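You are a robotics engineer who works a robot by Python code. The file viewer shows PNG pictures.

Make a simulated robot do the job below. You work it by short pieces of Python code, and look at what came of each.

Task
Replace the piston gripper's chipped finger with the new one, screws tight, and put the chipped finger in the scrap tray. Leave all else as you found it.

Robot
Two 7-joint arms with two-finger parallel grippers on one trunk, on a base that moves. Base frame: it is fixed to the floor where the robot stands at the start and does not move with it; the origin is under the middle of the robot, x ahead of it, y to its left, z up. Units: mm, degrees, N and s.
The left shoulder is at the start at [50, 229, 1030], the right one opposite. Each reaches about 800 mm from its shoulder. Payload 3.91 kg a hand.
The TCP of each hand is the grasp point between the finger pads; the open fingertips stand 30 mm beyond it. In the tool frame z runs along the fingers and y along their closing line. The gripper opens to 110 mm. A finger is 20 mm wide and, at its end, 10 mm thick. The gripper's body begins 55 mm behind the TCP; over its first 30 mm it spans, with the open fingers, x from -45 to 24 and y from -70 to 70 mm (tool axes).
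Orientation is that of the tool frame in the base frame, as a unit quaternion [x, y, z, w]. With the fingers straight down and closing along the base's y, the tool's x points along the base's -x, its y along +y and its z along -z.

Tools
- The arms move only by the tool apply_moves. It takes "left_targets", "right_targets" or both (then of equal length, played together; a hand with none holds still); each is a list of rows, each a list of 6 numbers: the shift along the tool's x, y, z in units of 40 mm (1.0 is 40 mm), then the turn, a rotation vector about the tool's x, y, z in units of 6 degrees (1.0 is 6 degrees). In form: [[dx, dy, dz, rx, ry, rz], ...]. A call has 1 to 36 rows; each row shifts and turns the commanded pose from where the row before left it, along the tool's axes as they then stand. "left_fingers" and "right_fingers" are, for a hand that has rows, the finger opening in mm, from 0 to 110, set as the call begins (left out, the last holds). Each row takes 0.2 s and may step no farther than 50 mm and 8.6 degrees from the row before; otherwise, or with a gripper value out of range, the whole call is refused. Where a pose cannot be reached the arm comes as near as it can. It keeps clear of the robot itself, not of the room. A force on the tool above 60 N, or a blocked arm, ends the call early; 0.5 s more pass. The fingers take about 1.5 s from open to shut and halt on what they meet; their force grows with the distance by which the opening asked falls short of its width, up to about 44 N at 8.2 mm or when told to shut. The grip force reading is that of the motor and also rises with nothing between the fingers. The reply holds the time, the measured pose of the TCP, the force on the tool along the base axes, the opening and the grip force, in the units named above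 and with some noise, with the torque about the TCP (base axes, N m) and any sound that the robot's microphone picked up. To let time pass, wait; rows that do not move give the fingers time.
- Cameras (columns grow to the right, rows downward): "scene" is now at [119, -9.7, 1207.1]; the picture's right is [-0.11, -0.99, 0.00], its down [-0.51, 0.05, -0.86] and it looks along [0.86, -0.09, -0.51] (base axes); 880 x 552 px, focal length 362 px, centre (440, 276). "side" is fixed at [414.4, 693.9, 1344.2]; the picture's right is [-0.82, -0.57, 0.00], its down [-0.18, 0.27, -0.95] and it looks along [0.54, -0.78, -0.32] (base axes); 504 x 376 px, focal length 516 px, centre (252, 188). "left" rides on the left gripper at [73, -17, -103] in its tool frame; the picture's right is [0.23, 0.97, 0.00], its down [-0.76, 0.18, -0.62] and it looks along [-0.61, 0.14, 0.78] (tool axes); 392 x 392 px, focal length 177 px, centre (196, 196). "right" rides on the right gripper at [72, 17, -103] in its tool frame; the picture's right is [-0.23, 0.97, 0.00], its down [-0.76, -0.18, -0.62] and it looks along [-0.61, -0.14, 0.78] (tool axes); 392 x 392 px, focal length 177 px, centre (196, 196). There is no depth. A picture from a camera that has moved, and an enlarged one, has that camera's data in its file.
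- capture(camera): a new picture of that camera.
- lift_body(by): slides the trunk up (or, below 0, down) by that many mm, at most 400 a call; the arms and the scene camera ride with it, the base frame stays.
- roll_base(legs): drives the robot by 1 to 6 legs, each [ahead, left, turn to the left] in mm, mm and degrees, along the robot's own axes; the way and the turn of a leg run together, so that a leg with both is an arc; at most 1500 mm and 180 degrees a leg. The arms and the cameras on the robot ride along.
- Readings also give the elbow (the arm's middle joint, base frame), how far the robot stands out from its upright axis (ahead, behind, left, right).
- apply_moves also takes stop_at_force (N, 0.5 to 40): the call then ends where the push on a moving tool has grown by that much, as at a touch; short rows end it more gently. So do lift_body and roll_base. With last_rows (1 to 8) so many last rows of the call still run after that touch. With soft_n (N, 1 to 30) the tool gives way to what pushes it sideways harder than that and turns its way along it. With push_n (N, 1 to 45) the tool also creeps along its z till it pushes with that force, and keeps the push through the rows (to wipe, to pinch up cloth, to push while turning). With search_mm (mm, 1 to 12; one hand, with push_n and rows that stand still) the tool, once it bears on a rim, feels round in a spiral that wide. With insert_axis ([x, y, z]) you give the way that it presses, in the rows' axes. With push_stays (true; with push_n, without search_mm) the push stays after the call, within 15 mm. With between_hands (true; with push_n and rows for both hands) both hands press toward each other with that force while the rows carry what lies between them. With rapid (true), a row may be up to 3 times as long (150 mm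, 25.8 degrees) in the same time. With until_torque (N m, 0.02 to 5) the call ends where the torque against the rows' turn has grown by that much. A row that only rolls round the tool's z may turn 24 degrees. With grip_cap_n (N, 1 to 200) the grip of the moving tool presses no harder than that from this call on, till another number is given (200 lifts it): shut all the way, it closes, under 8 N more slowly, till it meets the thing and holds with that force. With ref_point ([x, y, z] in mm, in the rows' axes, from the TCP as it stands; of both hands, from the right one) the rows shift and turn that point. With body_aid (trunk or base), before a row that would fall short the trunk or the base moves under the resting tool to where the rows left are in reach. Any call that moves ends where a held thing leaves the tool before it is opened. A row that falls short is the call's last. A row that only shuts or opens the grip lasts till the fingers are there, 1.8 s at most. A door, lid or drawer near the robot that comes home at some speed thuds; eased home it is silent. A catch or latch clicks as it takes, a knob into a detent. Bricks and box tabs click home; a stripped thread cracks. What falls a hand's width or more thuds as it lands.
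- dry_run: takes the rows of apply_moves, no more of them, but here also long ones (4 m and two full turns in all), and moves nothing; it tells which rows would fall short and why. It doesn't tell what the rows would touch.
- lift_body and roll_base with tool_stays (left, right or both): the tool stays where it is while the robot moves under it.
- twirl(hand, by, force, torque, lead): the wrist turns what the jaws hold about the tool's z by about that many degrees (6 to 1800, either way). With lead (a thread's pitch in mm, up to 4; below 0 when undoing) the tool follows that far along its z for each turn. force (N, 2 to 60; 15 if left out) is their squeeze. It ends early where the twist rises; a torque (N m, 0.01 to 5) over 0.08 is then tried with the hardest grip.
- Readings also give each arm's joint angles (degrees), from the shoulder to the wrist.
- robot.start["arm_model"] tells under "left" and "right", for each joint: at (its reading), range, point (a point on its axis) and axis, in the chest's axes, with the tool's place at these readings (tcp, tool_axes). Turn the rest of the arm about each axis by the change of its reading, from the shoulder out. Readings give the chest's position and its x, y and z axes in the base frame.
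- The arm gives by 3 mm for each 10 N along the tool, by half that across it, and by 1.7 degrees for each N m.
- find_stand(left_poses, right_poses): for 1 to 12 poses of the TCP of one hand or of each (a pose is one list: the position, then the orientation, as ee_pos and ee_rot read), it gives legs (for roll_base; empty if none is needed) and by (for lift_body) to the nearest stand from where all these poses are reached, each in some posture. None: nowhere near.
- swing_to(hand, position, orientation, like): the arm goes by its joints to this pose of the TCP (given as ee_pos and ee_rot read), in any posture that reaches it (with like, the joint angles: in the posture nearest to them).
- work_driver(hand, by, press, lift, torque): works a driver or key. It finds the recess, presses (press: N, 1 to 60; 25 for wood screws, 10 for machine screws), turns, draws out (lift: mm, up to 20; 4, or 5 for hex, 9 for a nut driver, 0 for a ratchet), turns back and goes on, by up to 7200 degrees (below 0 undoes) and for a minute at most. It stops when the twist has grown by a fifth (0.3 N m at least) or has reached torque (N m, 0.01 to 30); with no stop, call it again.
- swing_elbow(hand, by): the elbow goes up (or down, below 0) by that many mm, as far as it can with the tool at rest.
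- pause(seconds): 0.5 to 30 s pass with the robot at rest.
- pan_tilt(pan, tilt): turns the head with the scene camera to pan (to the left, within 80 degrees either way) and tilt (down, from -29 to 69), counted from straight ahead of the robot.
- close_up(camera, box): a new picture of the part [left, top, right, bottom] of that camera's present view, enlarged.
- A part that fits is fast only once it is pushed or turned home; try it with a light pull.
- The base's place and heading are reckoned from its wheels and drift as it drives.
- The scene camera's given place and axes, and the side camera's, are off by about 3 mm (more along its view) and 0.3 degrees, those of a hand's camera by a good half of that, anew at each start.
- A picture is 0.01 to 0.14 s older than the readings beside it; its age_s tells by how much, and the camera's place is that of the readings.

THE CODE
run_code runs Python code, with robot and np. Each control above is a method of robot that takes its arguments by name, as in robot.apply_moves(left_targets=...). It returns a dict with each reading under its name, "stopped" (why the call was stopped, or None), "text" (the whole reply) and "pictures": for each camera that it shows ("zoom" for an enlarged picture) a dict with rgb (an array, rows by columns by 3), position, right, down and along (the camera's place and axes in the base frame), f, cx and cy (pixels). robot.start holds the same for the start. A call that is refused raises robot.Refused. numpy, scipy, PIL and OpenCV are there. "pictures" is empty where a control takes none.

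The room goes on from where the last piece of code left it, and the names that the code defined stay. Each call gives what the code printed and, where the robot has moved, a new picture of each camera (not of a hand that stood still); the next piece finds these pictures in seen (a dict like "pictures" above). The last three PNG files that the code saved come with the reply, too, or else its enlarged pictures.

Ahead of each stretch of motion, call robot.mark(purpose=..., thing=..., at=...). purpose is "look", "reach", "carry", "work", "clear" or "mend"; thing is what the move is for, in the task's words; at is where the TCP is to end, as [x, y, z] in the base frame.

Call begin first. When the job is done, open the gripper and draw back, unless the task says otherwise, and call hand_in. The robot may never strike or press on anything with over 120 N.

Request:
begin()

```text
The code runs in /workdir/runs/start0.
clock: 0.0
left_ee_pos: [397.6, 124.3, 1143.8]
left_ee_rot: [-0.001, 1.0, 0.0, -0.001]
left_force: [-1.1, -0.8, -0.4]
left_ft_torque: [-0.02, -0.01, -0.03]
left_finger_gap: 110.1
left_grasp_force: 0.1
left_joint angles: [125.7, 29.0, -82.2, 86.0, -57.8, 115.2, -113.3]
left_elbow: [275.7, 359.4, 1194.5]
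right_ee_pos: [385.8, -156.6, 1197.2]
right_ee_rot: [0.0, 1.0, -0.001, 0.0]
right_force: [0.4, 0.3, -0.1]
right_ft_torque: [0.04, 0.02, 0.0]
right_finger_gap: 110.1
right_grasp_force: 0.1
right_joint angles: [141.7, 30.2, -98.0, 79.3, -47.6, 115.2, -124.2]
right_elbow: [224.7, -366.5, 1245.5]
trunk travel left (down, up): [-250.0, 253.0]
robot x, y, heading: [-2.8, -0.6, 0.0]
stands out: [443.0, 295.0, 427.0, 435.0]
chest position: [-0.5, 0.2, 1030.3]
chest axes: [[1.0, 0.0, 0.0], [0.0, 1.0, 0.0], [0.0, 0.0, 1.0]]
head pan, tilt: [-6.2, 30.5]
at 0 s; pictures: scene, right, left, side
```

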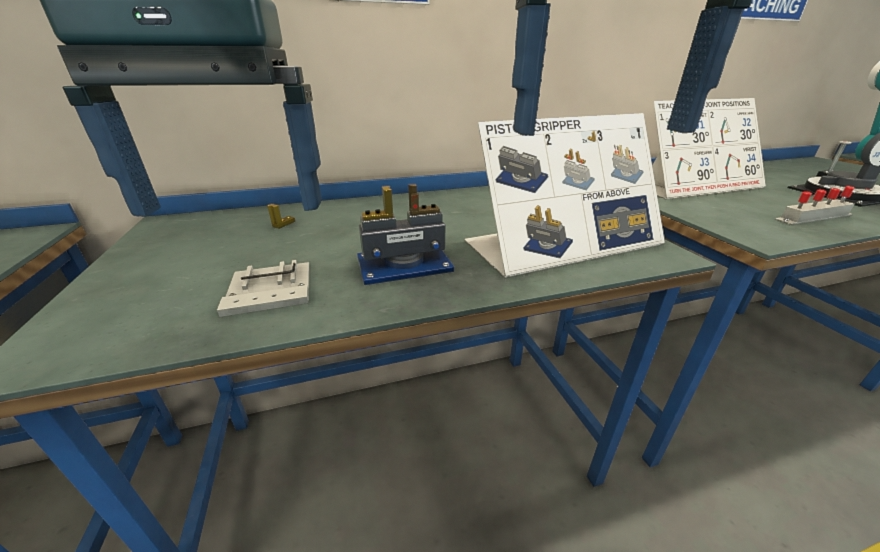

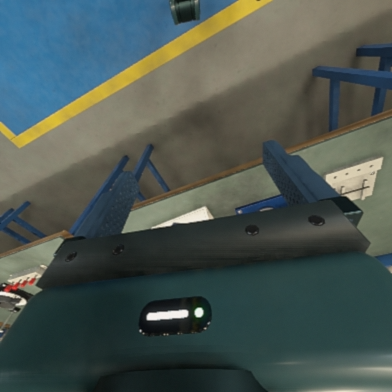

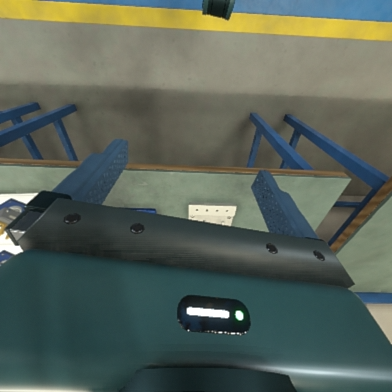

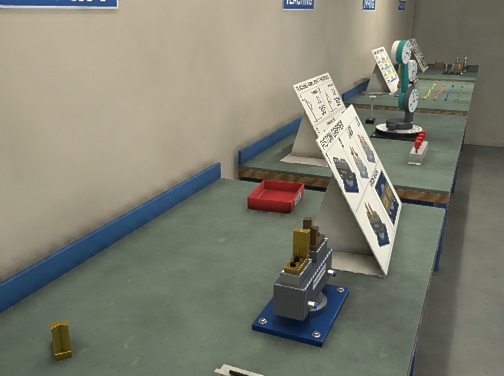

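```python
from PIL import Image
import json
def save(p,name,scale=1):
    im=Image.fromarray(np.asarray(p['rgb']).astype(np.uint8))
    if scale!=1: im=im.resize((int(im.width*scale),int(im.height*scale)),Image.LANCZOS)
    im.save(name)
def zoom(cam,box,name):
    r=robot.close_up(camera=cam,box=box)
    p=r['pictures']['zoom']; save(p,name); return p
z1=zoom('scene',[470,105,680,285],'card.png')
z2=zoom('scene',[345,170,465,290],'grip.png')
z3=zoom('scene',[205,190,335,320],'rack.png')
for z in (z1,z2,z3): print({k:(v if k!='rgb' else v.shape) for k,v in z.items()})
print(robot.start.keys()); print(robot.start['arm_model'])
```

```text
{'position': array([ 119. ,   -9.7, 1207.1]), 'right': array([-0.1074, -0.9942,  0.    ]), 'down': array([-0.5053,  0.0546, -0.8612]), 'along': array([ 0.8562, -0.0925, -0.5082]), 'f': 1110.8, 'cx': 26.0, 'cy': 524.4, 'age_s': 0.053, 'rgb': (552, 880, 3)}
{'position': array([ 119. ,   -9.7, 1207.1]), 'right': array([-0.1074, -0.9942,  0.    ]), 'down': array([-0.5053,  0.0546, -0.8612]), 'along': array([ 0.8562, -0.0925, -0.5082]), 'f': 1666.1, 'cx': 601.0, 'cy': 487.6, 'age_s': 0.053, 'rgb': (552, 880, 3)}
{'position': array([ 119. ,   -9.7, 1207.1]), 'right': array([-0.1074, -0.9942,  0.    ]), 'down': array([-0.5053,  0.0546, -0.8612]), 'along': array([ 0.8562, -0.0925, -0.5082]), 'f': 1538.0, 'cx': 1161.8, 'cy': 365.2, 'age_s': 0.053, 'rgb': (552, 880, 3)}
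dict_keys(['stopped', 'text', 'clock', 'left_ee_pos', 'left_ee_rot', 'left_force', 'left_ft_torque', 'left_finger_gap', 'left_grasp_force', 'left_joint angles', 'left_elbow', 'right_ee_pos', 'right_ee_rot', 'right_force', 'right_ft_torque', 'right_finger_gap', 'right_grasp_force', 'right_joint angles', 'right_elbow', 'trunk travel left (down, up)', 'robot x, y, heading', 'stands out', 'chest position', 'chest axes', 'head pan, tilt', 'pictures', 'arm_model'])
{'left': {'at': [125.71, 28.96, -82.16, 85.96, -57.83, 115.16, -113.32], 'range': [[-66.0, 170.0], [-23.0, 147.0], [-147.0, 147.0], [2.0, 144.0], [-164.0, 164.0], [-115.0, 115.0], [-172.0, 172.0]], 'point': [[50.0, 164.6, 0.0], [50.0, 229.0, 0.0], [116.1, 274.0, 47.5], [276.4, 361.8, 166.1], [324.6, 292.9, 216.7], [397.9, 123.5, 303.5], [397.9, 123.5, 248.5]], 'axis': [[0.0, -1.0, 0.0], [-0.5837, 0.0, 0.8119], [-0.7104, -0.4842, -0.5107], [0.6319, -0.1193, -0.7658], [-0.3591, 0.8305, -0.4257], [0.9178, 0.397, 0.0003], [-0.0005, 0.0005, 1.0]], 'slides': [False, False, False, False, False, False, False], 'tcp': [398.0, 123.4, 113.5], 'tool_axes': [[-1.0, -0.0012, -0.0005], [-0.0012, 1.0, -0.0005], [0.0005, -0.0005, -1.0]]}, 'right': {'at': [141.75, 30.19, -98.0, 79.35, -47.57, 115.16, -124.25], 'range': [[-66.0, 170.0], [-23.0, 147.0], [-147.0, 147.0], [2.0, 144.0], [-164.0, 164.0], [-115.0, 115.0], [-172.0, 172.0]], 'point': [[50.0, -164.6, 0.0], [50.0, -229.0, 0.0], [99.8, -275.8, 63.1], [224.2, -367.8, 216.5], [282.1, -309.0, 269.5], [386.0, -156.4, 356.3], [386.0, -156.4, 301.3]], 'axis': [[0.0, -1.0, 0.0], [0.7853, 0.0, -0.6192], [0.5351, -0.5029, 0.6787], [-0.7343, 0.1203, 0.6681], [0.5094, 0.7482, 0.4252], [-0.8266, 0.5628, 0.0], [0.0, 0.0, -1.0]], 'slides': [False, False, False, False, False, False, False], 'tcp':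 [386.0, -156.4, 166.3], 'tool_axes': [[-1.0, 0.0, 0.0], [0.0, 1.0, 0.0], [0.0, 0.0, -1.0]]}}
at 0 s; pictures: card.png, grip.png, rack.png
```

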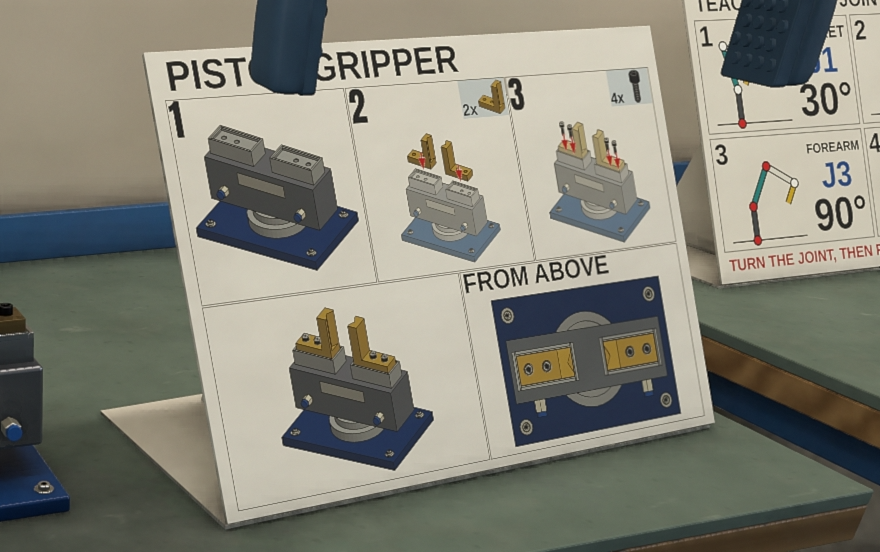

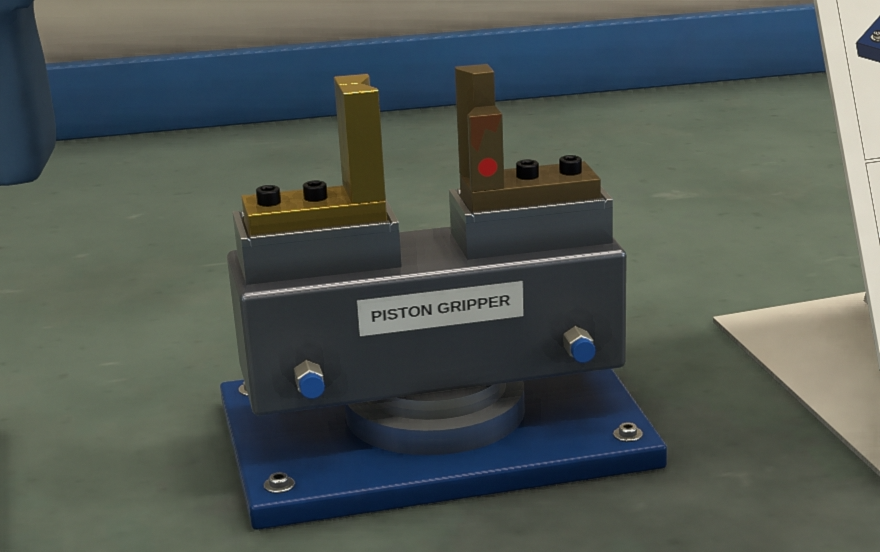

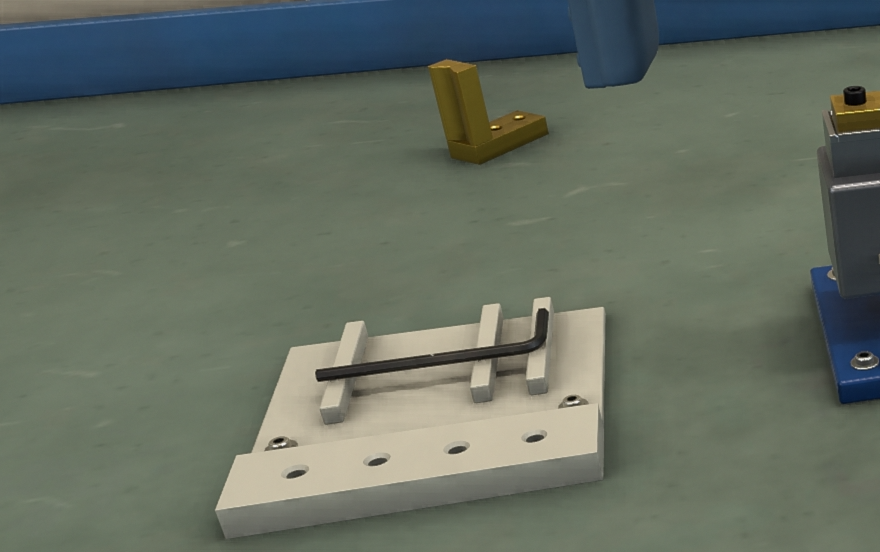

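```python
z4=zoom('side',[240,200,370,350],'s_grip.png')
z5=zoom('side',[220,150,340,240],'s_tray.png')
z6=zoom('side',[20,300,110,376],'s_new.png')
for z in (z4,z5,z6): print({k:(v if k!='rgb' else v.shape) for k,v in z.items()})
```

```text
{'position': array([ 414.4,  693.9, 1344.2]), 'right': array([-0.8244, -0.566 ,  0.    ]), 'down': array([-0.1837,  0.2676, -0.9459]), 'along': array([ 0.5354, -0.7798, -0.3246]), 'f': 1294.8, 'cx': 119.1, 'cy': -30.1, 'age_s': 0.106, 'rgb': (376, 504, 3)}
{'position': array([ 414.4,  693.9, 1344.2]), 'right': array([-0.8244, -0.566 ,  0.    ]), 'down': array([-0.1837,  0.2676, -0.9459]), 'along': array([ 0.5354, -0.7798, -0.3246]), 'f': 2157.9, 'cx': 135.0, 'cy': 158.8, 'age_s': 0.106, 'rgb': (376, 504, 3)}
{'position': array([ 414.4,  693.9, 1344.2]), 'right': array([-0.8244, -0.566 ,  0.    ]), 'down': array([-0.1837,  0.2676, -0.9459]), 'along': array([ 0.5354, -0.7798, -0.3246]), 'f': 2555.4, 'cx': 1177.2, 'cy': -554.1, 'age_s': 0.106, 'rgb': (376, 504, 3)}
at 0 s; pictures: s_grip.png, s_tray.png, s_new.png
```

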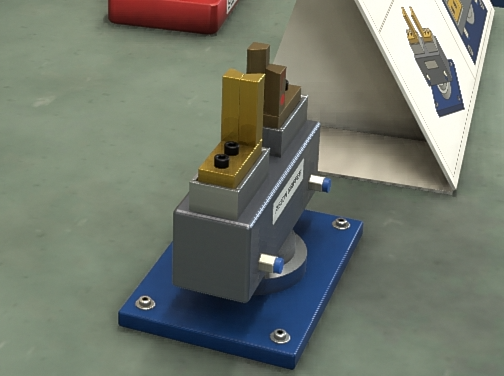

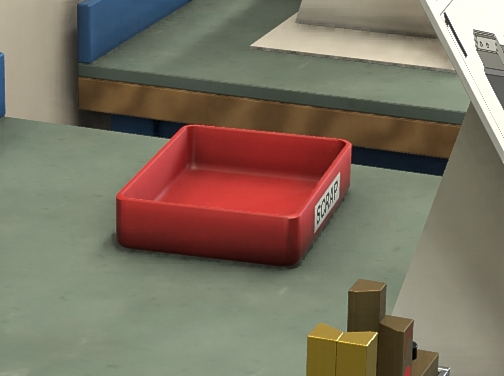

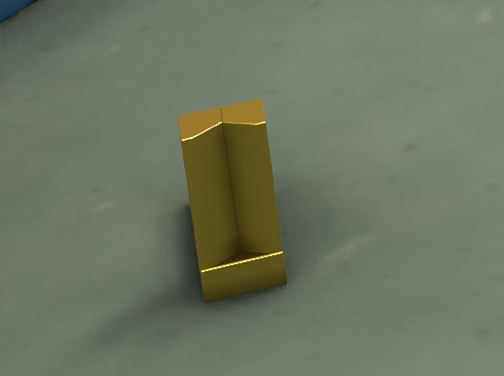

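```python
z7=zoom('scene',[585,185,665,260],'c_above.png')
z8=zoom('scene',[535,120,655,200],'c_steps.png')
z9=zoom('scene',[395,178,455,238],'c_chip.png')
for z in (z7,z8,z9): print({k:(v if k!='rgb' else v.shape) for k,v in z.items()})
```

```text
{'position': array([ 119. ,   -9.7, 1207.1]), 'right': array([-0.1074, -0.9942,  0.    ]), 'down': array([-0.5053,  0.0546, -0.8612]), 'along': array([ 0.8562, -0.0925, -0.5082]), 'f': 2665.8, 'cx': -921.6, 'cy': 669.8, 'age_s': 0.053, 'rgb': (552, 880, 3)}
{'position': array([ 119. ,   -9.7, 1207.1]), 'right': array([-0.1074, -0.9942,  0.    ]), 'down': array([-0.5053,  0.0546, -0.8612]), 'along': array([ 0.8562, -0.0925, -0.5082]), 'f': 2499.2, 'cx': -629.5, 'cy': 1076.4, 'age_s': 0.053, 'rgb': (552, 880, 3)}
{'position': array([ 119. ,   -9.7, 1207.1]), 'right': array([-0.1074, -0.9942,  0.    ]), 'down': array([-0.5053,  0.0546, -0.8612]), 'along': array([ 0.8562, -0.0925, -0.5082]), 'f': 3332.3, 'cx': 578.0, 'cy': 901.6, 'age_s': 0.053, 'rgb': (552, 880, 3)}
at 0 s; pictures: c_above.png, c_steps.png, c_chip.png
```

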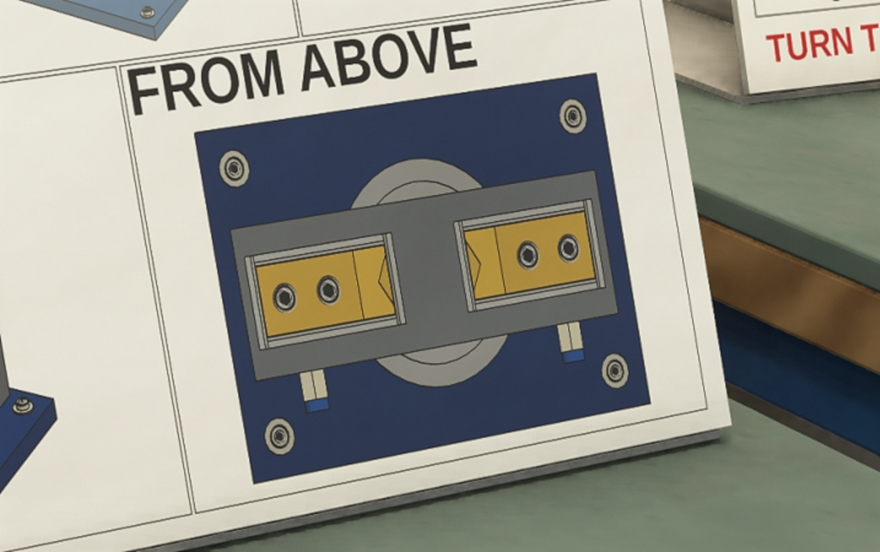

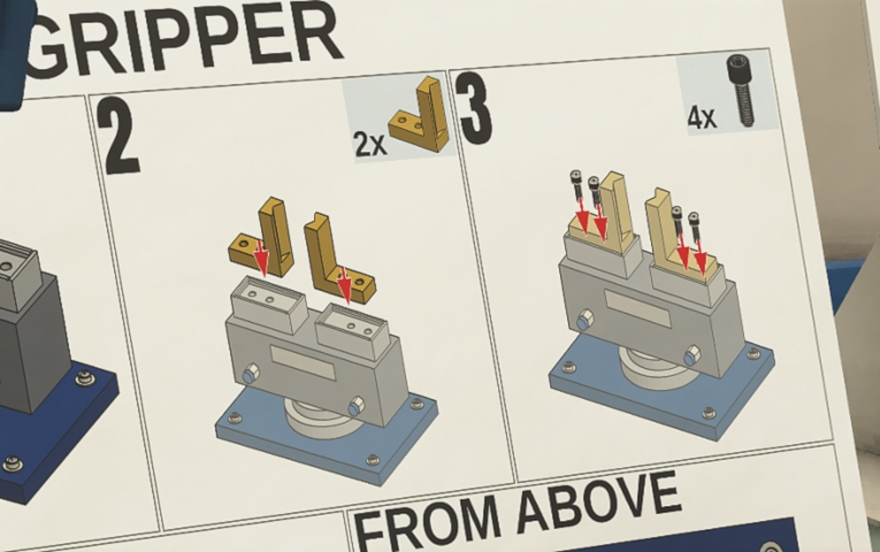

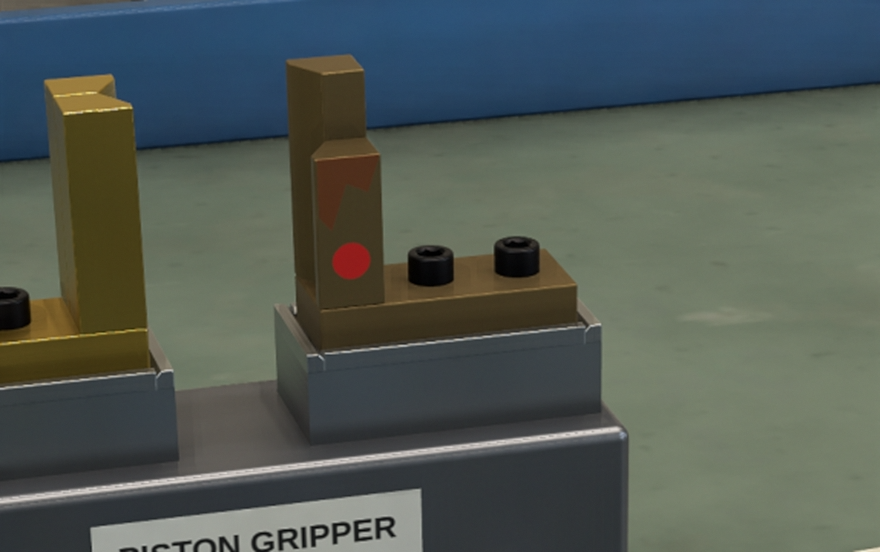

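```python
from scipy.spatial.transform import Rotation as Rot
np.set_printoptions(precision=2,suppress=True,linewidth=160)
def ray(p,u,v):
    d=np.array(p['along'])+np.array(p['right'])*(u-p['cx'])/p['f']+np.array(p['down'])*(v-p['cy'])/p['f']
    return np.array(p['position'],float),d/np.linalg.norm(d)
def tri(*obs):
    A=np.zeros((3,3));b=np.zeros(3);rs=[]
    for p,u,v in obs:
        o,d=ray(p,u,v);M=np.eye(3)-np.outer(d,d);A+=M;b+=M@o;rs.append((o,M))
    x=np.linalg.solve(A,b)
    return x,[round(float(np.linalg.norm(M@(x-o))),2) for o,M in rs]
def onz(p,u,v,z):
    o,d=ray(p,u,v);return o+d*(z-o[2])/d[2]
def proj(p,X):
    r=np.array(X,float)-np.array(p['position']);w=r@np.array(p['along'])
    return np.array([p['cx']+p['f']*(r@np.array(p['right']))/w,p['cy']+p['f']*(r@np.array(p['down']))/w])
print('bolt FL',tri((z2,279,477),(z4,280,333)))
print('bolt FR',tri((z2,627,426),(z4,341,221)))
print('L outer screw',tri((z2,267,189),(z4,221,157)))
print('L inner screw',tri((z2,314,185),(z4,232,145)))
print('plate FL bottom',tri((z2,253,528),(z4,293,369)))
print('plate FL top',tri((z2,252,509),(z4,295,356)))
print('plate FR top',tri((z2,665,447),(z4,363,222)))
print('chip top back-left',tri((z9,287,61),(z5,349,291)))
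print('new finger top', tri((z3,430,66),(z6,181,140)),tri((z3,458,71),(z6,266,123)))
print('new finger foot', tri((z3,450,157),(z6,205,302)),tri((z3,478,164),(z6,286,284)))
```

```text
bolt FL (array([726.86,  58.7 , 860.36]), [0.42, 0.42])
bolt FR (array([754.91, -90.  , 860.81]), [0.58, 0.58])
L outer screw (array([774.88,  55.67, 968.42]), [1.0, 1.0])
L inner screw (array([777.7 ,  36.9 , 968.28]), [0.93, 0.93])
plate FL bottom (array([711.28,  69.64, 846.12]), [0.66, 0.66])
plate FL top (array([710.68,  69.02, 855.55]), [0.65, 0.65])
plate FR top (array([ 744.04, -105.42,  855.8 ]), [0.93, 0.93])
chip top back-left (array([ 801.47,  -23.38, 1008.23]), [1.09, 1.09])
new finger top (array([1028.03,  324.07,  900.45]), [1.32, 1.32]) (array([1014.24,  304.36,  901.15]), [0.93, 0.93])
new finger foot (array([1026.39,  325.01,  843.89]), [1.5, 1.5]) (array([1013.61,  305.34,  843.74]), [1.41, 1.41])
at 0 s; pictures: none, as the robot has not moved
```

```python
S0=robot.start['pictures']['scene']; D0=robot.start['pictures']['side']
ZT=845
for n,(u,v) in dict(edgeL=(0,402),edgeM=(400,327),edgeR=(715,266),backL=(138,220),cardFL=(505,277),cardFR=(664,243),cardBL=(465,239)).items(): print(n,onz(S0,u,v,ZT))
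print('tray',[onz(z5,u,v,ZT) for u,v in [(118,247),(297,267),(349,187)]])
print('tray top',[onz(z5,u,v,ZT+30) for u,v in [(116,197),(297,218),(352,141),(187,125)]])
print('card top',tri((S0,477,122),(D0,352,104)),tri((S0,645,113),(D0,318,137)))
print('card top',tri((S0,477,122),(D0,318,137)),tri((S0,645,113),(D0,352,104)))
print('rack base',[onz(z3,u,v,ZT) for u,v in [(226,538),(603,479)]])
print('legs',onz(S0,595,485,0),onz(S0,650,465,0),onz(S0,517,365,0))
z10=zoom('scene',[235,250,315,310],'c_key.png')
z11=zoom('side',[200,346,280,376],'s_key.png')
z12=zoom('left',[175,190,250,240],'l_key.png')
print({k:(v if k!='rgb' else v.shape) for k,v in z12.items()})
```

```text
edgeL [482.49 498.74 845.  ]
edgeM [577.43   4.67 845.  ]
edgeR [ 708.47 -644.21  845.  ]
backL [1107.52  693.18  845.  ]
cardFL [ 711.56 -201.73  845.  ]
cardFR [ 823.27 -609.92  845.  ]
cardBL [ 894.86 -153.34  845.  ]
tray [array([1148.76, -356.55,  845.  ]), array([1037.41, -391.47,  845.  ]), array([1082.91, -539.33,  845.  ])]
tray top [array([1155.85, -364.62,  875.  ]), array([1041.43, -396.88,  875.  ]), array([1086.83, -548.61,  875.  ]), array([1199.59, -514.19,  875.  ])]
card top (array([ 779.34, -149.07, 1154.07]), [35.47, 35.47]) (array([1078.26, -629.97, 1047.04]), [49.75, 49.75])
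card top (array([ 850.43, -160.6 , 1114.1 ]), [5.08, 5.08]) (array([ 965.37, -572.68, 1109.77]), [2.54, 2.54])
rack base [array([636.61, 300.68, 845.  ]), array([662.12, 162.99, 845.  ])]
legs [ 741.88 -593.9     0.  ] [ 787.43 -817.01    0.  ] [1308.31 -496.76    0.  ]
{'position': array([ 325.2,  106. , 1246.8]), 'right': array([-0.23,  0.97,  0.  ]), 'down': array([0.76, 0.18, 0.62]), 'along': array([ 0.61,  0.14, -0.78]), 'f': 924.2, 'cx': 109.8, 'cy': 96.7, 'age_s': 0.021, 'rgb': (392, 392, 3)}
at 0 s; pictures: c_key.png, s_key.png, l_key.png
```

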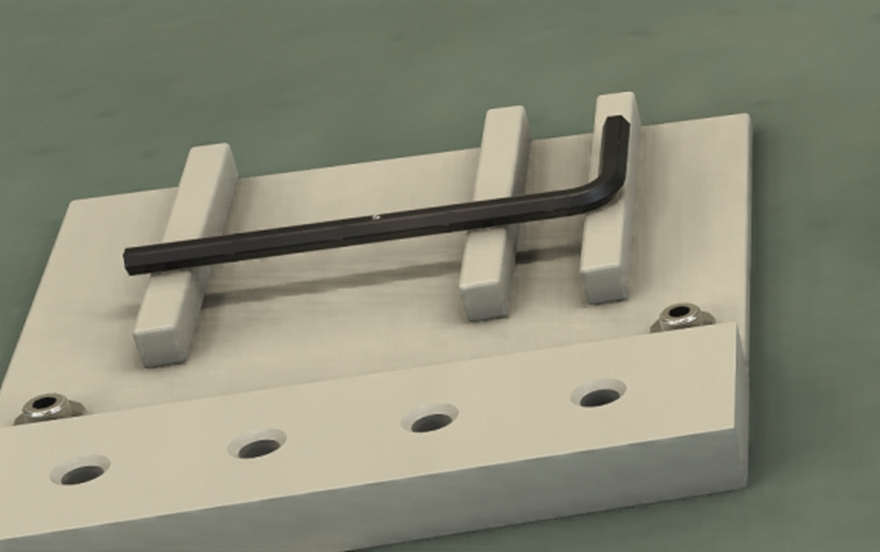

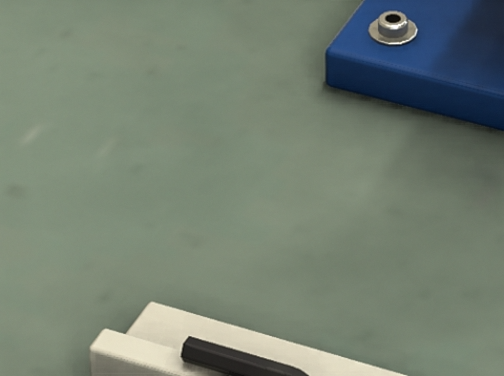

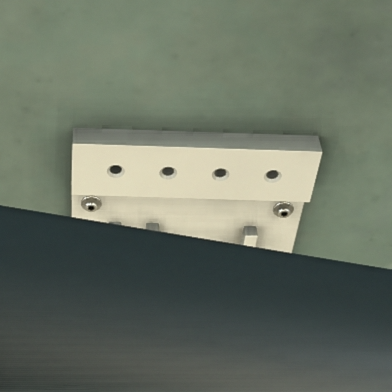

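```python
L0=robot.start['pictures']['left']; R0=robot.start['pictures']['right']
print(onz(L0,217,18,60),onz(R0,186,22,60))
print('top of left pic',[onz(L0,u,0,z) for u in (0,196,391) for z in (0,300,800)])
a=zoom('left',[140,0,300,100],'l_base.png')
b=zoom('side',[280,90,420,285],'s_card.png')
c=zoom('side',[0,0,504,376],'s_all.png')
print({k:(v if k!='rgb' else v.shape) for k,v in b.items()})
zcard=b
```

```text
[167.27 172.37  60.  ] [ 174.84 -162.07   60.  ]
top of left pic [array([ 338.52, -853.77,    0.  ]), array([ 335.31, -622.84,  300.  ]), array([ 329.97, -237.94,  800.  ]), array([123.81,  59.45,   0.  ]), array([172.27,  70.65, 300.  ]), array([253.03,  89.32, 800.  ]), array([-89.97, 968.69,   0.  ]), array([  9.93, 761.11, 300.  ]), array([176.42, 415.15, 800.  ])]
{'position': array([ 414.4,  693.9, 1344.2]), 'right': array([-0.82, -0.57,  0.  ]), 'down': array([-0.18,  0.27, -0.95]), 'along': array([ 0.54, -0.78, -0.32]), 'f': 996.0, 'cx': 63.0, 'cy': 189.0, 'age_s': 0.106, 'rgb': (376, 504, 3)}
at 0 s; pictures: l_base.png, s_card.png, s_all.png
```

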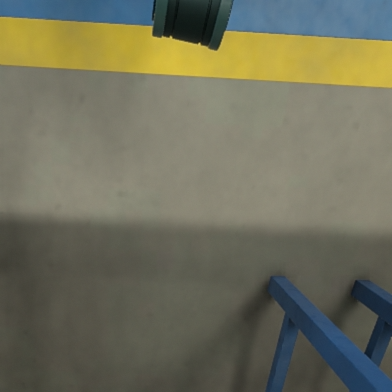

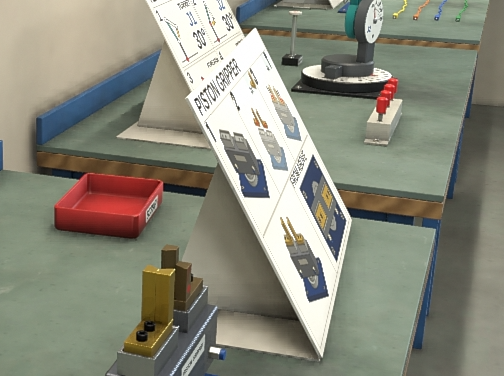

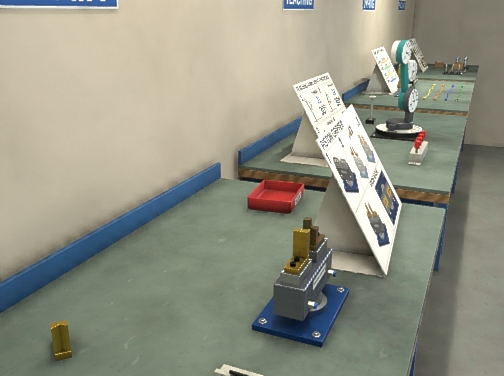

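```python
TH=np.radians(11.0)
U=np.array([np.cos(TH),np.sin(TH),0]);V=np.array([-np.sin(TH),np.cos(TH),0]);Z=np.array([0,0,1.])
RT=np.stack([U,V,Z],1)
def T(u,v,z): return RT@np.array([u,v,z],float)
def toT(p): return RT.T@np.array(p,float)
cTL=tri((z1,144,53),(zcard,186,94)); cTR=tri((z1,650,26),(zcard,255,29))
cBL=tri((z1,229,526),(zcard,321,358)); cBR=tri((z1,715,424),(zcard,351,220))
for n,c in dict(TL=cTL,TR=cTR,BL=cBL,BR=cBR).items(): print(n,toT(c[0]),c[1])
print('tray',[toT(onz(z5,u,v,ZT+33)) for u,v in [(116,197),(297,218),(352,141),(187,125)]])
print('tray',[toT(onz(z5,u,v,ZT)) for u,v in [(118,247),(297,267),(349,187)]])
print('edge',[toT(onz(S0,u,v,ZT)) for u,v in [(0,402),(400,327),(715,266)]])
def Rdown(yaw=0,tilt=0,axis=None):
    # tool down; yaw of tool frame about base z relative to bench default (x=-U,y=V)
    R=np.stack([-U,V,-Z],1)
    R=Rot.from_rotvec(Z*np.radians(yaw)).as_matrix()@R
    if tilt: R=Rot.from_rotvec(np.array(axis)*np.radians(tilt)).as_matrix()@R
    return R
def pose(p,R): return [float(x) for x in p]+[float(x) for x in Rot.from_matrix(R).as_quat()]
r=robot.find_stand(left_poses=[pose(T(1070,108,920),Rdown(-45))]); print(r['text'])
r=robot.find_stand(right_poses=[pose(T(1000,-640,920),Rdown(0))]); print(r['text'])
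r=robot.find_stand(left_poses=[pose(T(1070,108,920),Rdown(-45)),pose(T(770,-215,995),Rdown(-90)),pose(T(750,110,895),Rdown(-90))],right_poses=[pose(T(770,-215,1055),Rdown(0))]); print(r['text'])
```

```text
TL [ 809.8  -325.01 1110.92] [3.3, 3.3]
TR [ 838.38 -742.26 1108.31] [1.95, 1.95]
BL [ 658.23 -335.62  848.38] [1.45, 1.45]
BR [ 688.64 -754.4   848.43] [2.36, 2.36]
tray [array([1061.68, -570.92,  878.  ]), array([ 943.96, -580.7 ,  878.  ]), array([ 959.47, -737.29,  878.  ]), array([1075.98, -725.1 ,  878.  ])]
tray [array([1059.62, -569.2 ,  845.  ]), array([ 943.65, -582.23,  845.  ]), array([ 960.1 , -736.05,  845.  ])]
edge [array([568.79, 397.51, 845.  ]), array([ 567.71, -105.59,  845.  ]), array([ 572.54, -767.55,  845.  ])]
legs: [[375.0, 150.0, 0.0], [0.0, 0.0, -60.0]]
by: -100.0
legs: [[450.0, -225.0, 0.0], [0.0, 0.0, 30.0]]
by: 100.0
legs: [[450.0, -75.0, 0.0]]
by: 0.0
at 0 s; pictures: scene, side
```

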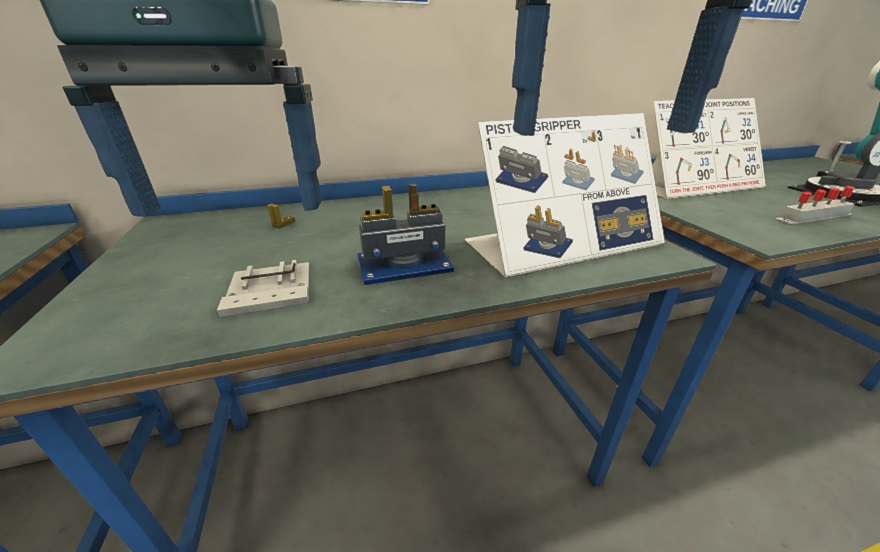

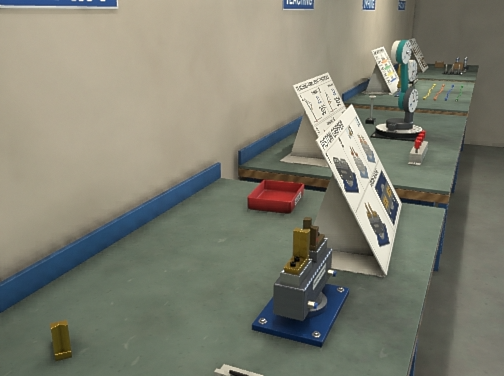

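```python
from scipy.optimize import least_squares
AM=robot.start['arm_model']
def fk(h,q):
    m=AM[h];R=np.eye(3);t=np.zeros(3);pts=[]
    for i in range(7):
        a=np.array(m['axis'][i],float);a/=np.linalg.norm(a);p=np.array(m['point'][i],float)
        pts.append(R@p+t)
        Ri=Rot.from_rotvec(a*np.radians(q[i]-m['at'][i])).as_matrix()
        t=R@(p-Ri@p)+t;R=R@Ri
    return R@np.array(m['tcp'])+t,R@np.array(m['tool_axes']).T,pts
def chest(u,v,hd,z):
    Rc=Rot.from_rotvec(Z*(TH+np.radians(hd))).as_matrix()
    return T(u,v,z),Rc
def ik(h,p,R,ch,q0=None,w=0.02):
    c,Rc=ch;pl=Rc.T@(p-c);Rl=Rc.T@R;rg=np.array(AM[h]['range'])
    q0=np.array(AM[h]['at'] if q0 is None else q0,float);q0=np.clip(q0,rg[:,0]+.6,rg[:,1]-.6)
    def f(q):
        a,b,_=fk(h,q)
        return np.r_[a-pl,200*Rot.from_matrix(b@Rl.T).as_rotvec(),w*(q-q0)]
    s=least_squares(f,q0,bounds=(rg[:,0]+.5,rg[:,1]-.5))
    a,b,pts=fk(h,s.x)
    return s.x,np.linalg.norm(s.fun[:6]),[toT(Rc@x+c) for x in (pts[1],pts[3],pts[5])]
print(fk('left',AM['left']['at'])[:2])
for zc in (1030,1130,1230):
  ch=chest(400,-180,0,zc);print('chest z',zc)
  for n,h,p,R in [('key','left',T(750,110,893),Rdown(-90)),('key+90','left',T(750,110,893),Rdown(90)),('scr-90','left',T(770,-215,993),Rdown(-90)),('scr+90','left',T(770,-215,993),Rdown(90)),
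     ('new','left',T(1070,108,915),Rdown(-45)),('drv','right',T(770,-215,1055),Rdown(0)),('tray','right',T(990,-620,920),Rdown(0))]:
    q,e,pts=ik(h,p,R,ch);print(n,q.round(0),round(e,1),[x.round(0) for x in pts[1:]])
print(Rdown(-90)[:,0],V)
```

```text
(array([398. , 123.4, 113.5]), array([[-1., -0.,  0.],
       [-0.,  1., -0.],
       [-0., -0., -1.]]))
chest z 1030
key [  80.   58.  -66.  138.  -88.  114. -171.] 105.9 [array([ 630.,  301., 1007.]), array([ 699.,   18., 1084.])]
key+90 [ 109.   73. -100.  126.  -81.   93.  -36.] 0.0 [array([ 556.,  339., 1063.]), array([ 750.,  110., 1083.])]
scr-90 [  93.    5.  -65.   98.  -84.  114. -171.] 18.1 [array([ 760.,   58., 1055.]), array([ 756., -214., 1182.])]
scr+90 [ 129.    8. -104.   95.  -52.   81.  -11.] 0.0 [array([ 695.,   74., 1219.]), array([ 770., -215., 1183.])]
new [ 105.   33. -107.   68.  -90.   78. -171.] 103.6 [array([ 712.,  202., 1096.]), array([ 975.,   57., 1085.])]
drv [ 133.   20. -100.   98.  -50.   91. -106.] 0.0 [array([ 671., -499., 1229.]), array([ 770., -215., 1245.])]
tray [  99.   46.  -92.   51.  -90.   96. -171.] 17.6 [array([ 678., -617., 1066.]), array([ 975., -608., 1109.])]
chest z 1130
key [ 124.   49. -146.  138. -111.   64. -171.] 78.9 [array([ 633.,  277., 1235.]), array([ 695.,   40., 1061.])]
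key+90 [  95.   72. -106.  127.  -95.   80.  -36.] 0.0 [array([ 562.,  339., 1135.]), array([ 750.,  110., 1083.])]
scr-90 [  89.    9.  -80.  104.  -90.  100. -171.] 18.2 [array([ 759.,   79., 1130.]), array([ 754., -217., 1183.])]
scr+90 [ 114.    9. -105.  101.  -68.   76.   -3.] 0.0 [array([ 735.,   76., 1250.]), array([ 770., -215., 1183.])]
new [ 101.   31. -119.   68.  -90.   65. -171.] 95.1 [array([ 722.,  193., 1172.]), array([ 978.,   58., 1089.])]
drv [ 124.   21. -105.  108.  -61.   80. -100.] 0.0 [array([ 699., -504., 1289.]), array([ 770., -215., 1245.])]
tray [  89.   46.  -93.   52.  -90.   85. -171.] 14.6 [array([ 678., -620., 1126.]), array([ 978., -609., 1110.])]
chest z 1230
key [ 105.   50. -146.  128. -126.   56. -171.] 60.5 [array([ 656.,  278., 1269.]), array([ 705.,   60., 1068.])]
key+90 [  80.   68. -108.  120. -108.   68.  -34.] 0.0 [array([ 581.,  329., 1200.]), array([ 750.,  110., 1083.])]
scr-90 [  96.    8. -105.  104.  -90.   75. -171.] 15.8 [array([ 758.,   75., 1259.]), array([ 754., -216., 1182.])]
scr+90 [  93.    9. -101.  101.  -90.   79.    2.] 0.0 [array([ 759.,   80., 1241.]), array([ 770., -215., 1183.])]
new [  94.   26. -128.   63.  -90.   51. -171.] 91.4 [array([ 735.,  173., 1235.]), array([ 974.,   60., 1093.])]
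drv [ 112.   20. -110.  112.  -75.   72.  -95.] 0.0 [array([ 728., -499., 1335.]), array([ 770., -215., 1245.])]
tray [  80.   44.  -96.   49.  -90.   73. -171.] 18.9 [array([ 683., -609., 1186.]), array([ 975., -605., 1111.])]
[-0.19  0.98  0.  ] [-0.19  0.98  0.  ]
at 0 s; pictures: none, as the robot has not moved
```

```python
def stand(r):
    if r.get('legs') is None: return None
    x=y=h=0
    for a,l,t in r['legs']:
        x+=a*np.cos(h)-l*np.sin(h);y+=a*np.sin(h)+l*np.cos(h);h+=np.radians(t)
    return toT([x,y,0])[:2].round(0),round(np.degrees(h-TH)),r['by']
for u in (1000,1100,1200,1300):
    r=robot.find_stand(left_poses=[pose(T(u,50,950),Rdown(90))],right_poses=[pose(T(u,-250,950),Rdown(-90))]); print(u,r['text'].replace('\n',' '),stand(r))
r=robot.find_stand(left_poses=[pose(T(1000,-630,920),Rdown(90))]); print(r['text'],stand(r))
r=robot.find_stand(left_poses=[pose(T(1070,108,920),Rdown(135)),pose(T(770,-215,995),Rdown(90)),pose(T(750,110,895),Rdown(90)),pose(T(696,60,900),Rdown(90))],right_poses=[pose(T(770,-215,1055),Rdown(-90))]); print(r['text'],stand(r))
```

```text
1000 legs: [[450.0, 0.0, 0.0], [0.0, 0.0, 15.0]] by: 100.0 (array([442., -86.]), 4, 100.0)
1100 legs: None by: None None
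1200 legs: None by: None None
1300 legs: None by: None None
legs: [[450.0, -375.0, 0.0], [0.0, 0.0, -60.0]]
by: 0.0 (array([ 370., -454.]), -71, 0.0)
legs: [[375.0, 0.0, 0.0], [0.0, 0.0, -15.0]]
by: 200.0 (array([368., -72.]), -26, 200.0)
at 0 s; pictures: scene, side
```

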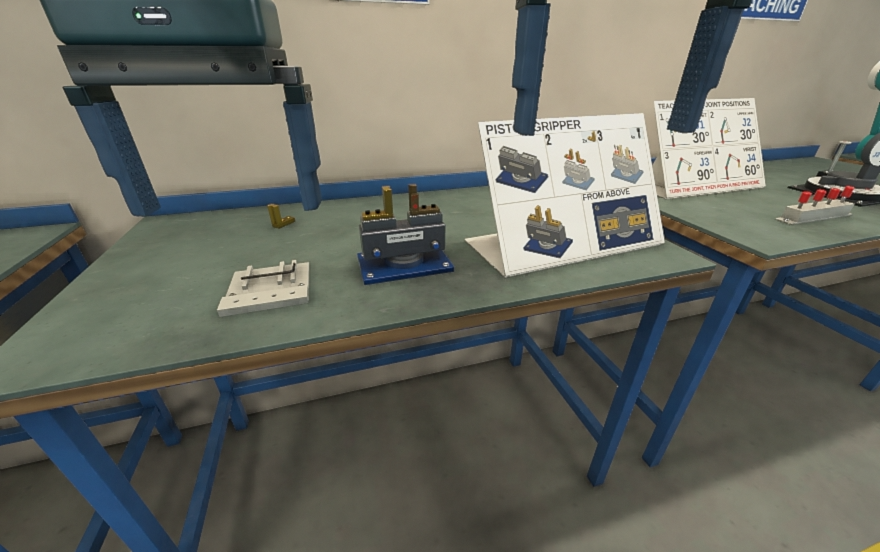

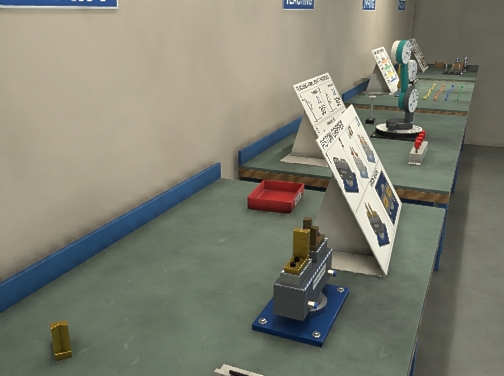

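```python
def Rpsi(psi,tilt=0,axis=None): return Rdown(psi-180,tilt,axis)   # psi: bench-frame azimuth of tool x (camera side)
def ikbest(h,p,R,ch):
    best=None
    for q7 in (-120,0,120):
        q0=np.array([105,35,-100,95,-75,80,q7],float)
        q,e,pts=ik(h,p,R,ch,q0)
        rg=np.array(AM[h]['range']);m=np.min(np.minimum(q-rg[:,0],rg[:,1]-q))
        s=e-0.01*m
        if best is None or s<best[0]: best=(s,q,e,pts,m)
    return best[1:]
jobs=[('key','left',T(750,110,893),Rpsi(270)),('hole1','left',T(696,55,905),Rpsi(270)),('scr','left',T(770,-215,993),Rpsi(270)),
     ('new316','left',T(1070,108,915),Rpsi(316)),('drv','right',T(770,-215,1055),Rpsi(120))]
for st in [(405,-190,-12,1130),(400,-220,-18,1130),(410,-150,-10,1180)]:
  ch=chest(*st);print(st)
  for n,h,p,R in jobs:
    q,e,pts,m=ikbest(h,p,R,ch);print('  ',n,q.round(0),round(e,1),[x.round(0) for x in pts],round(m))
for st in [(405,-190,-70,1130),(405,-260,-60,1130),(400,-330,-55,1130),(400,-330,-55,1230)]:
  ch=chest(*st);print(st)
  q,e,pts,m=ikbest('left',T(1005,-630,920),Rpsi(270),ch);print('  ',q.round(0),round(e,1),[x.round(0) for x in pts],round(m))
```

```text
(405, -190, -12, 1130)
   key [  95.   97. -106.  136.  -98.   83.  -38.] 0.0 [array([ 502.,   24., 1130.]), array([ 549.,  330., 1123.]), array([ 750.,  110., 1083.])] 8
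   hole1 [  96.   90. -107.  143.  -94.   85.  -25.] 21.2 [array([ 502.,   24., 1130.]), array([ 584.,  323., 1126.]), array([ 725.,   60., 1092.])] 1
   scr [109.  26. -99. 115. -75.  82.   8.] 0.0 [array([ 502.,   24., 1130.]), array([ 793.,   83., 1218.]), array([ 770., -215., 1183.])] 29
   new316 [  96.   42. -112.   47.  -74.   80.  -29.] 0.0 [array([ 502.,   24., 1130.]), array([ 778.,  164., 1149.]), array([1070.,  108., 1105.])] 35
   drv [ 121.    6. -101.   97.  -60.   80.  -47.] 0.0 [array([ 406., -424., 1130.]), array([ 665., -493., 1288.]), array([ 770., -215., 1245.])] 29
(400, -220, -18, 1130)
   key [  91.  112. -102.  135.  -98.   83.  -48.] 0.0 [array([ 518.,  -18., 1130.]), array([ 515.,  293., 1125.]), array([ 750.,  110., 1083.])] 9
   hole1 [ 88. 109. -99. 143. -93.  85. -38.] 24.8 [array([ 518.,  -18., 1130.]), array([ 532.,  293., 1129.]), array([ 727.,   68., 1091.])] 1
   scr [ 110.   40. -101.  123.  -76.   84.   10.] 0.0 [array([ 518.,  -18., 1130.]), array([ 801.,   83., 1212.]), array([ 770., -215., 1183.])] 21
   new316 [  98.   55. -113.   52.  -76.   80.  -31.] 0.0 [array([ 518.,  -18., 1130.]), array([ 776.,  154., 1150.]), array([1070.,  108., 1105.])] 34
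   drv [109.  -5. -88.  86. -71.  91. -46.] 0.0 [array([ 377., -453., 1130.]), array([ 667., -497., 1232.]), array([ 770., -215., 1245.])] 18
(410, -150, -10, 1180)
   key [  93.   83. -116.  135. -107.   73.  -26.] 0.0 [array([ 499.,   67., 1180.]), array([ 607.,  358., 1174.]), array([ 750.,  110., 1083.])] 9
   hole1 [ 102.   72. -128.  143. -107.   72.   -7.] 10.8 [array([ 499.,   67., 1180.]), array([ 659.,  333., 1192.]), array([ 710.,   54., 1092.])] 1
   scr [ 103.   15. -102.  108.  -81.   78.   10.] 0.0 [array([ 499.,   67., 1180.]), array([ 803.,   78., 1242.]), array([ 770., -215., 1183.])] 36
   new316 [  89.   36. -106.   46.  -79.   77.  -25.] 0.0 [array([ 499.,   67., 1180.]), array([ 786.,  185., 1169.]), array([1070.,  108., 1105.])] 38
   drv [ 116.   15. -105.  107.  -68.   76.  -44.] 0.0 [array([ 419., -384., 1180.]), array([ 680., -495., 1308.]), array([ 770., -215., 1245.])] 37
(405, -190, -70, 1130)
   [  93.   33. -109.   31.  -74.   83.  -23.] 0.0 [array([ 637., -159., 1130.]), array([ 872., -362., 1139.]), array([1005., -630., 1110.])] 29
(405, -260, -60, 1130)
   [  96.   31. -111.   44.  -73.   81.  -19.] 0.0 [array([ 628., -189., 1130.]), array([ 890., -355., 1151.]), array([1005., -630., 1110.])] 34
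(400, -330, -55, 1130)
   [  96.   38. -107.   59.  -79.   81.  -16.] 0.0 [array([ 616., -240., 1130.]), array([ 906., -349., 1151.]), array([1005., -630., 1110.])] 34
(400, -330, -55, 1230)
   [  84.   35. -105.   53.  -83.   72.  -17.] 0.0 [array([ 616., -240., 1230.]), array([ 900., -362., 1198.]), array([1005., -630., 1110.])] 42
at 0 s; pictures: none, as the robot has not moved
```

```python
def L(p): return [round(float(x),1) for x in p]
def show(r,keys=None):
    print(r['text'])
robot.mark(purpose='reach',thing='hex key',at=L(T(750,110,895)))
r=robot.lift_body(by=100)
r=robot.roll_base(legs=[[384,-94,11]]); print(r['stopped'])
r=robot.pan_tilt(pan=5,tilt=50); show(r)
ST=r
```

```text
None
clock: 5.6
left_ee_pos: [754.5, 140.7, 1242.0]
left_ee_rot: [-0.097, 0.995, 0.0, 0.0]
left_force: [0.3, 0.3, -0.3]
left_ft_torque: [-0.02, -0.02, 0.02]
left_finger_gap: 110.1
left_grasp_force: 0.0
left_joint angles: [125.8, 28.9, -82.1, 85.6, -57.8, 115.4, -113.4]
left_elbow: [587.6, 348.4, 1293.1]
right_ee_pos: [796.6, -135.8, 1297.2]
right_ee_rot: [-0.096, 0.995, 0.0, 0.0]
right_force: [0.1, -0.4, -0.2]
right_ft_torque: [0.0, 0.01, -0.01]
right_finger_gap: 110.1
right_grasp_force: 0.1
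right_joint angles: [141.9, 30.0, -98.1, 78.9, -47.5, 115.3, -124.4]
right_elbow: [674.9, -375.7, 1343.3]
trunk travel left (down, up): [-348.0, 155.0]
robot x, y, heading: [390.5, -56.7, 11.2]
stands out: [443.0, 295.0, 427.0, 434.0]
chest position: [386.4, -57.6, 1128.5]
chest axes: [[0.9813, 0.1925, 0.0], [-0.1925, 0.9813, 0.0], [0.0, 0.0, 1.0]]
head pan, tilt: [4.9, 49.9]
at 6 s; pictures: scene, right, left, side
```

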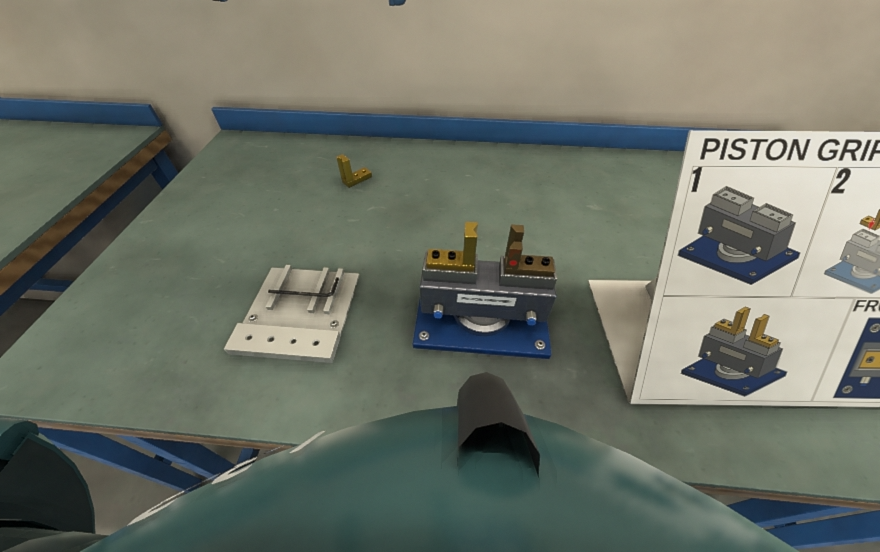

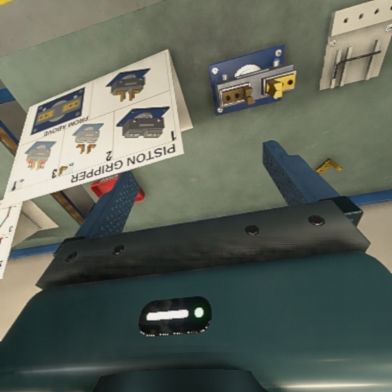

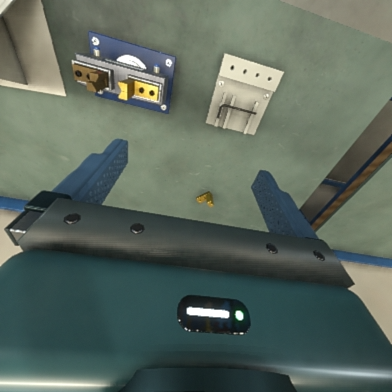

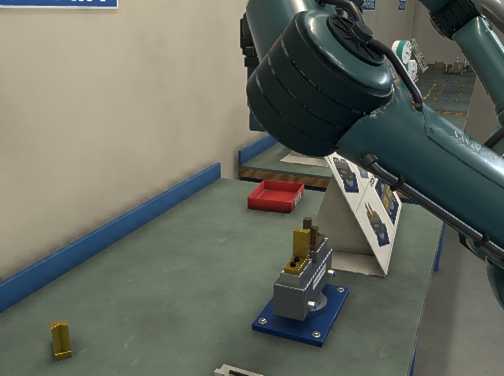

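```python
k1=zoom('scene',[222,258,372,366],'k1.png')
k2=zoom('left',[200,48,290,138],'k2.png')
k3=zoom('right',[305,2,392,95],'k3.png')
def info(z): print({k:(np.round(v,3).tolist() if k!='rgb' else v.shape) for k,v in z.items()})
for z in (k1,k2,k3): info(z)
```

```text
{'position': [489.5, -30.1, 1276.7], 'right': [0.276, -0.961, 0.0], 'down': [-0.735, -0.211, -0.644], 'along': [0.619, 0.178, -0.765], 'f': 1851.3, 'cx': 1170.9, 'cy': 92.0, 'age_s': 0.037, 'rgb': (552, 880, 3)}
{'position': [685.1, 109.5, 1346.1], 'right': [-0.412, 0.911, -0.002], 'down': [0.712, 0.324, 0.623], 'along': [0.568, 0.255, -0.782], 'f': 770.2, 'cx': -17.4, 'cy': 644.6, 'age_s': 0.039, 'rgb': (392, 392, 3)}
{'position': [721.7, -134.2, 1400.0], 'right': [0.037, 0.999, 0.0], 'down': [0.781, -0.029, 0.624], 'along': [0.624, -0.023, -0.781], 'f': 745.4, 'cx': -434.2, 'cy': 817.7, 'age_s': 0.042, 'rgb': (392, 392, 3)}
at 6 s; pictures: k1.png, k2.png, k3.png
```

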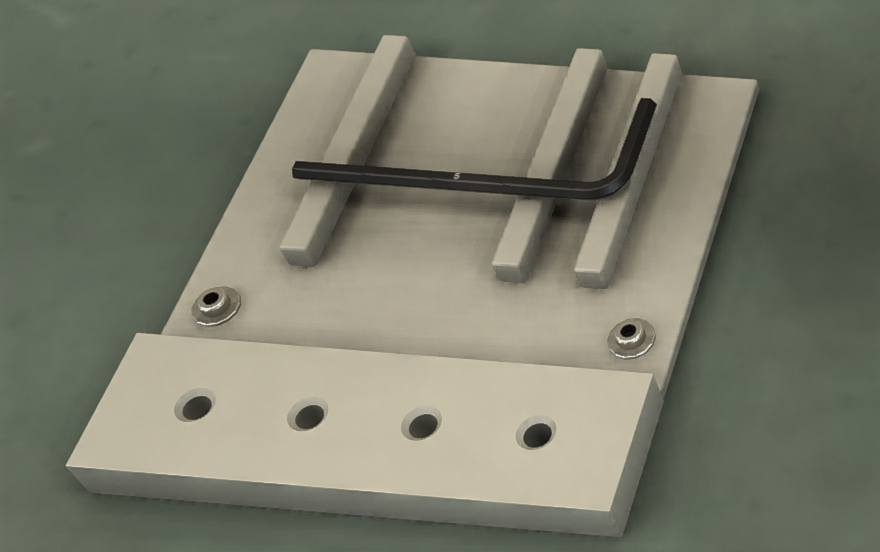

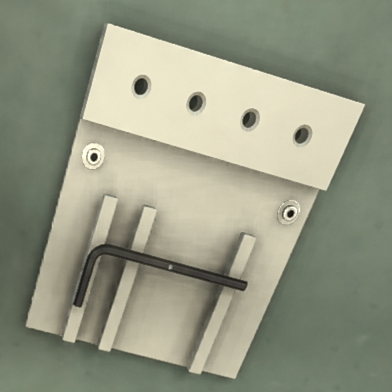

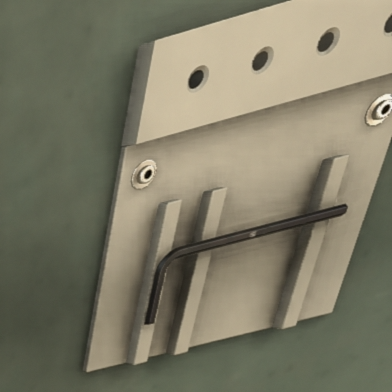

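```python
g1=zoom('scene',[410,205,570,305],'g1.png')
g2=zoom('left',[62,25,182,120],'g2.png')
g3=zoom('right',[205,35,305,125],'g3.png')
for z in (g1,g2,g3): info(z)
```

```text
{'position': [489.5, -30.1, 1276.7], 'right': [0.276, -0.961, 0.0], 'down': [-0.735, -0.211, -0.644], 'along': [0.619, 0.178, -0.765], 'f': 1992.1, 'cx': 165.0, 'cy': 391.5, 'age_s': 0.037, 'rgb': (552, 880, 3)}
{'position': [685.1, 109.5, 1346.1], 'right': [-0.412, 0.911, -0.002], 'down': [0.712, 0.324, 0.623], 'along': [0.568, 0.255, -0.782], 'f': 577.7, 'cx': 437.7, 'cy': 599.4, 'age_s': 0.039, 'rgb': (392, 392, 3)}
{'position': [721.7, -134.2, 1400.0], 'right': [0.037, 0.999, 0.0], 'down': [0.781, -0.029, 0.624], 'along': [0.624, -0.023, -0.781], 'f': 693.2, 'cx': -35.3, 'cy': 650.7, 'age_s': 0.042, 'rgb': (392, 392, 3)}
at 6 s; pictures: g1.png, g2.png, g3.png
```

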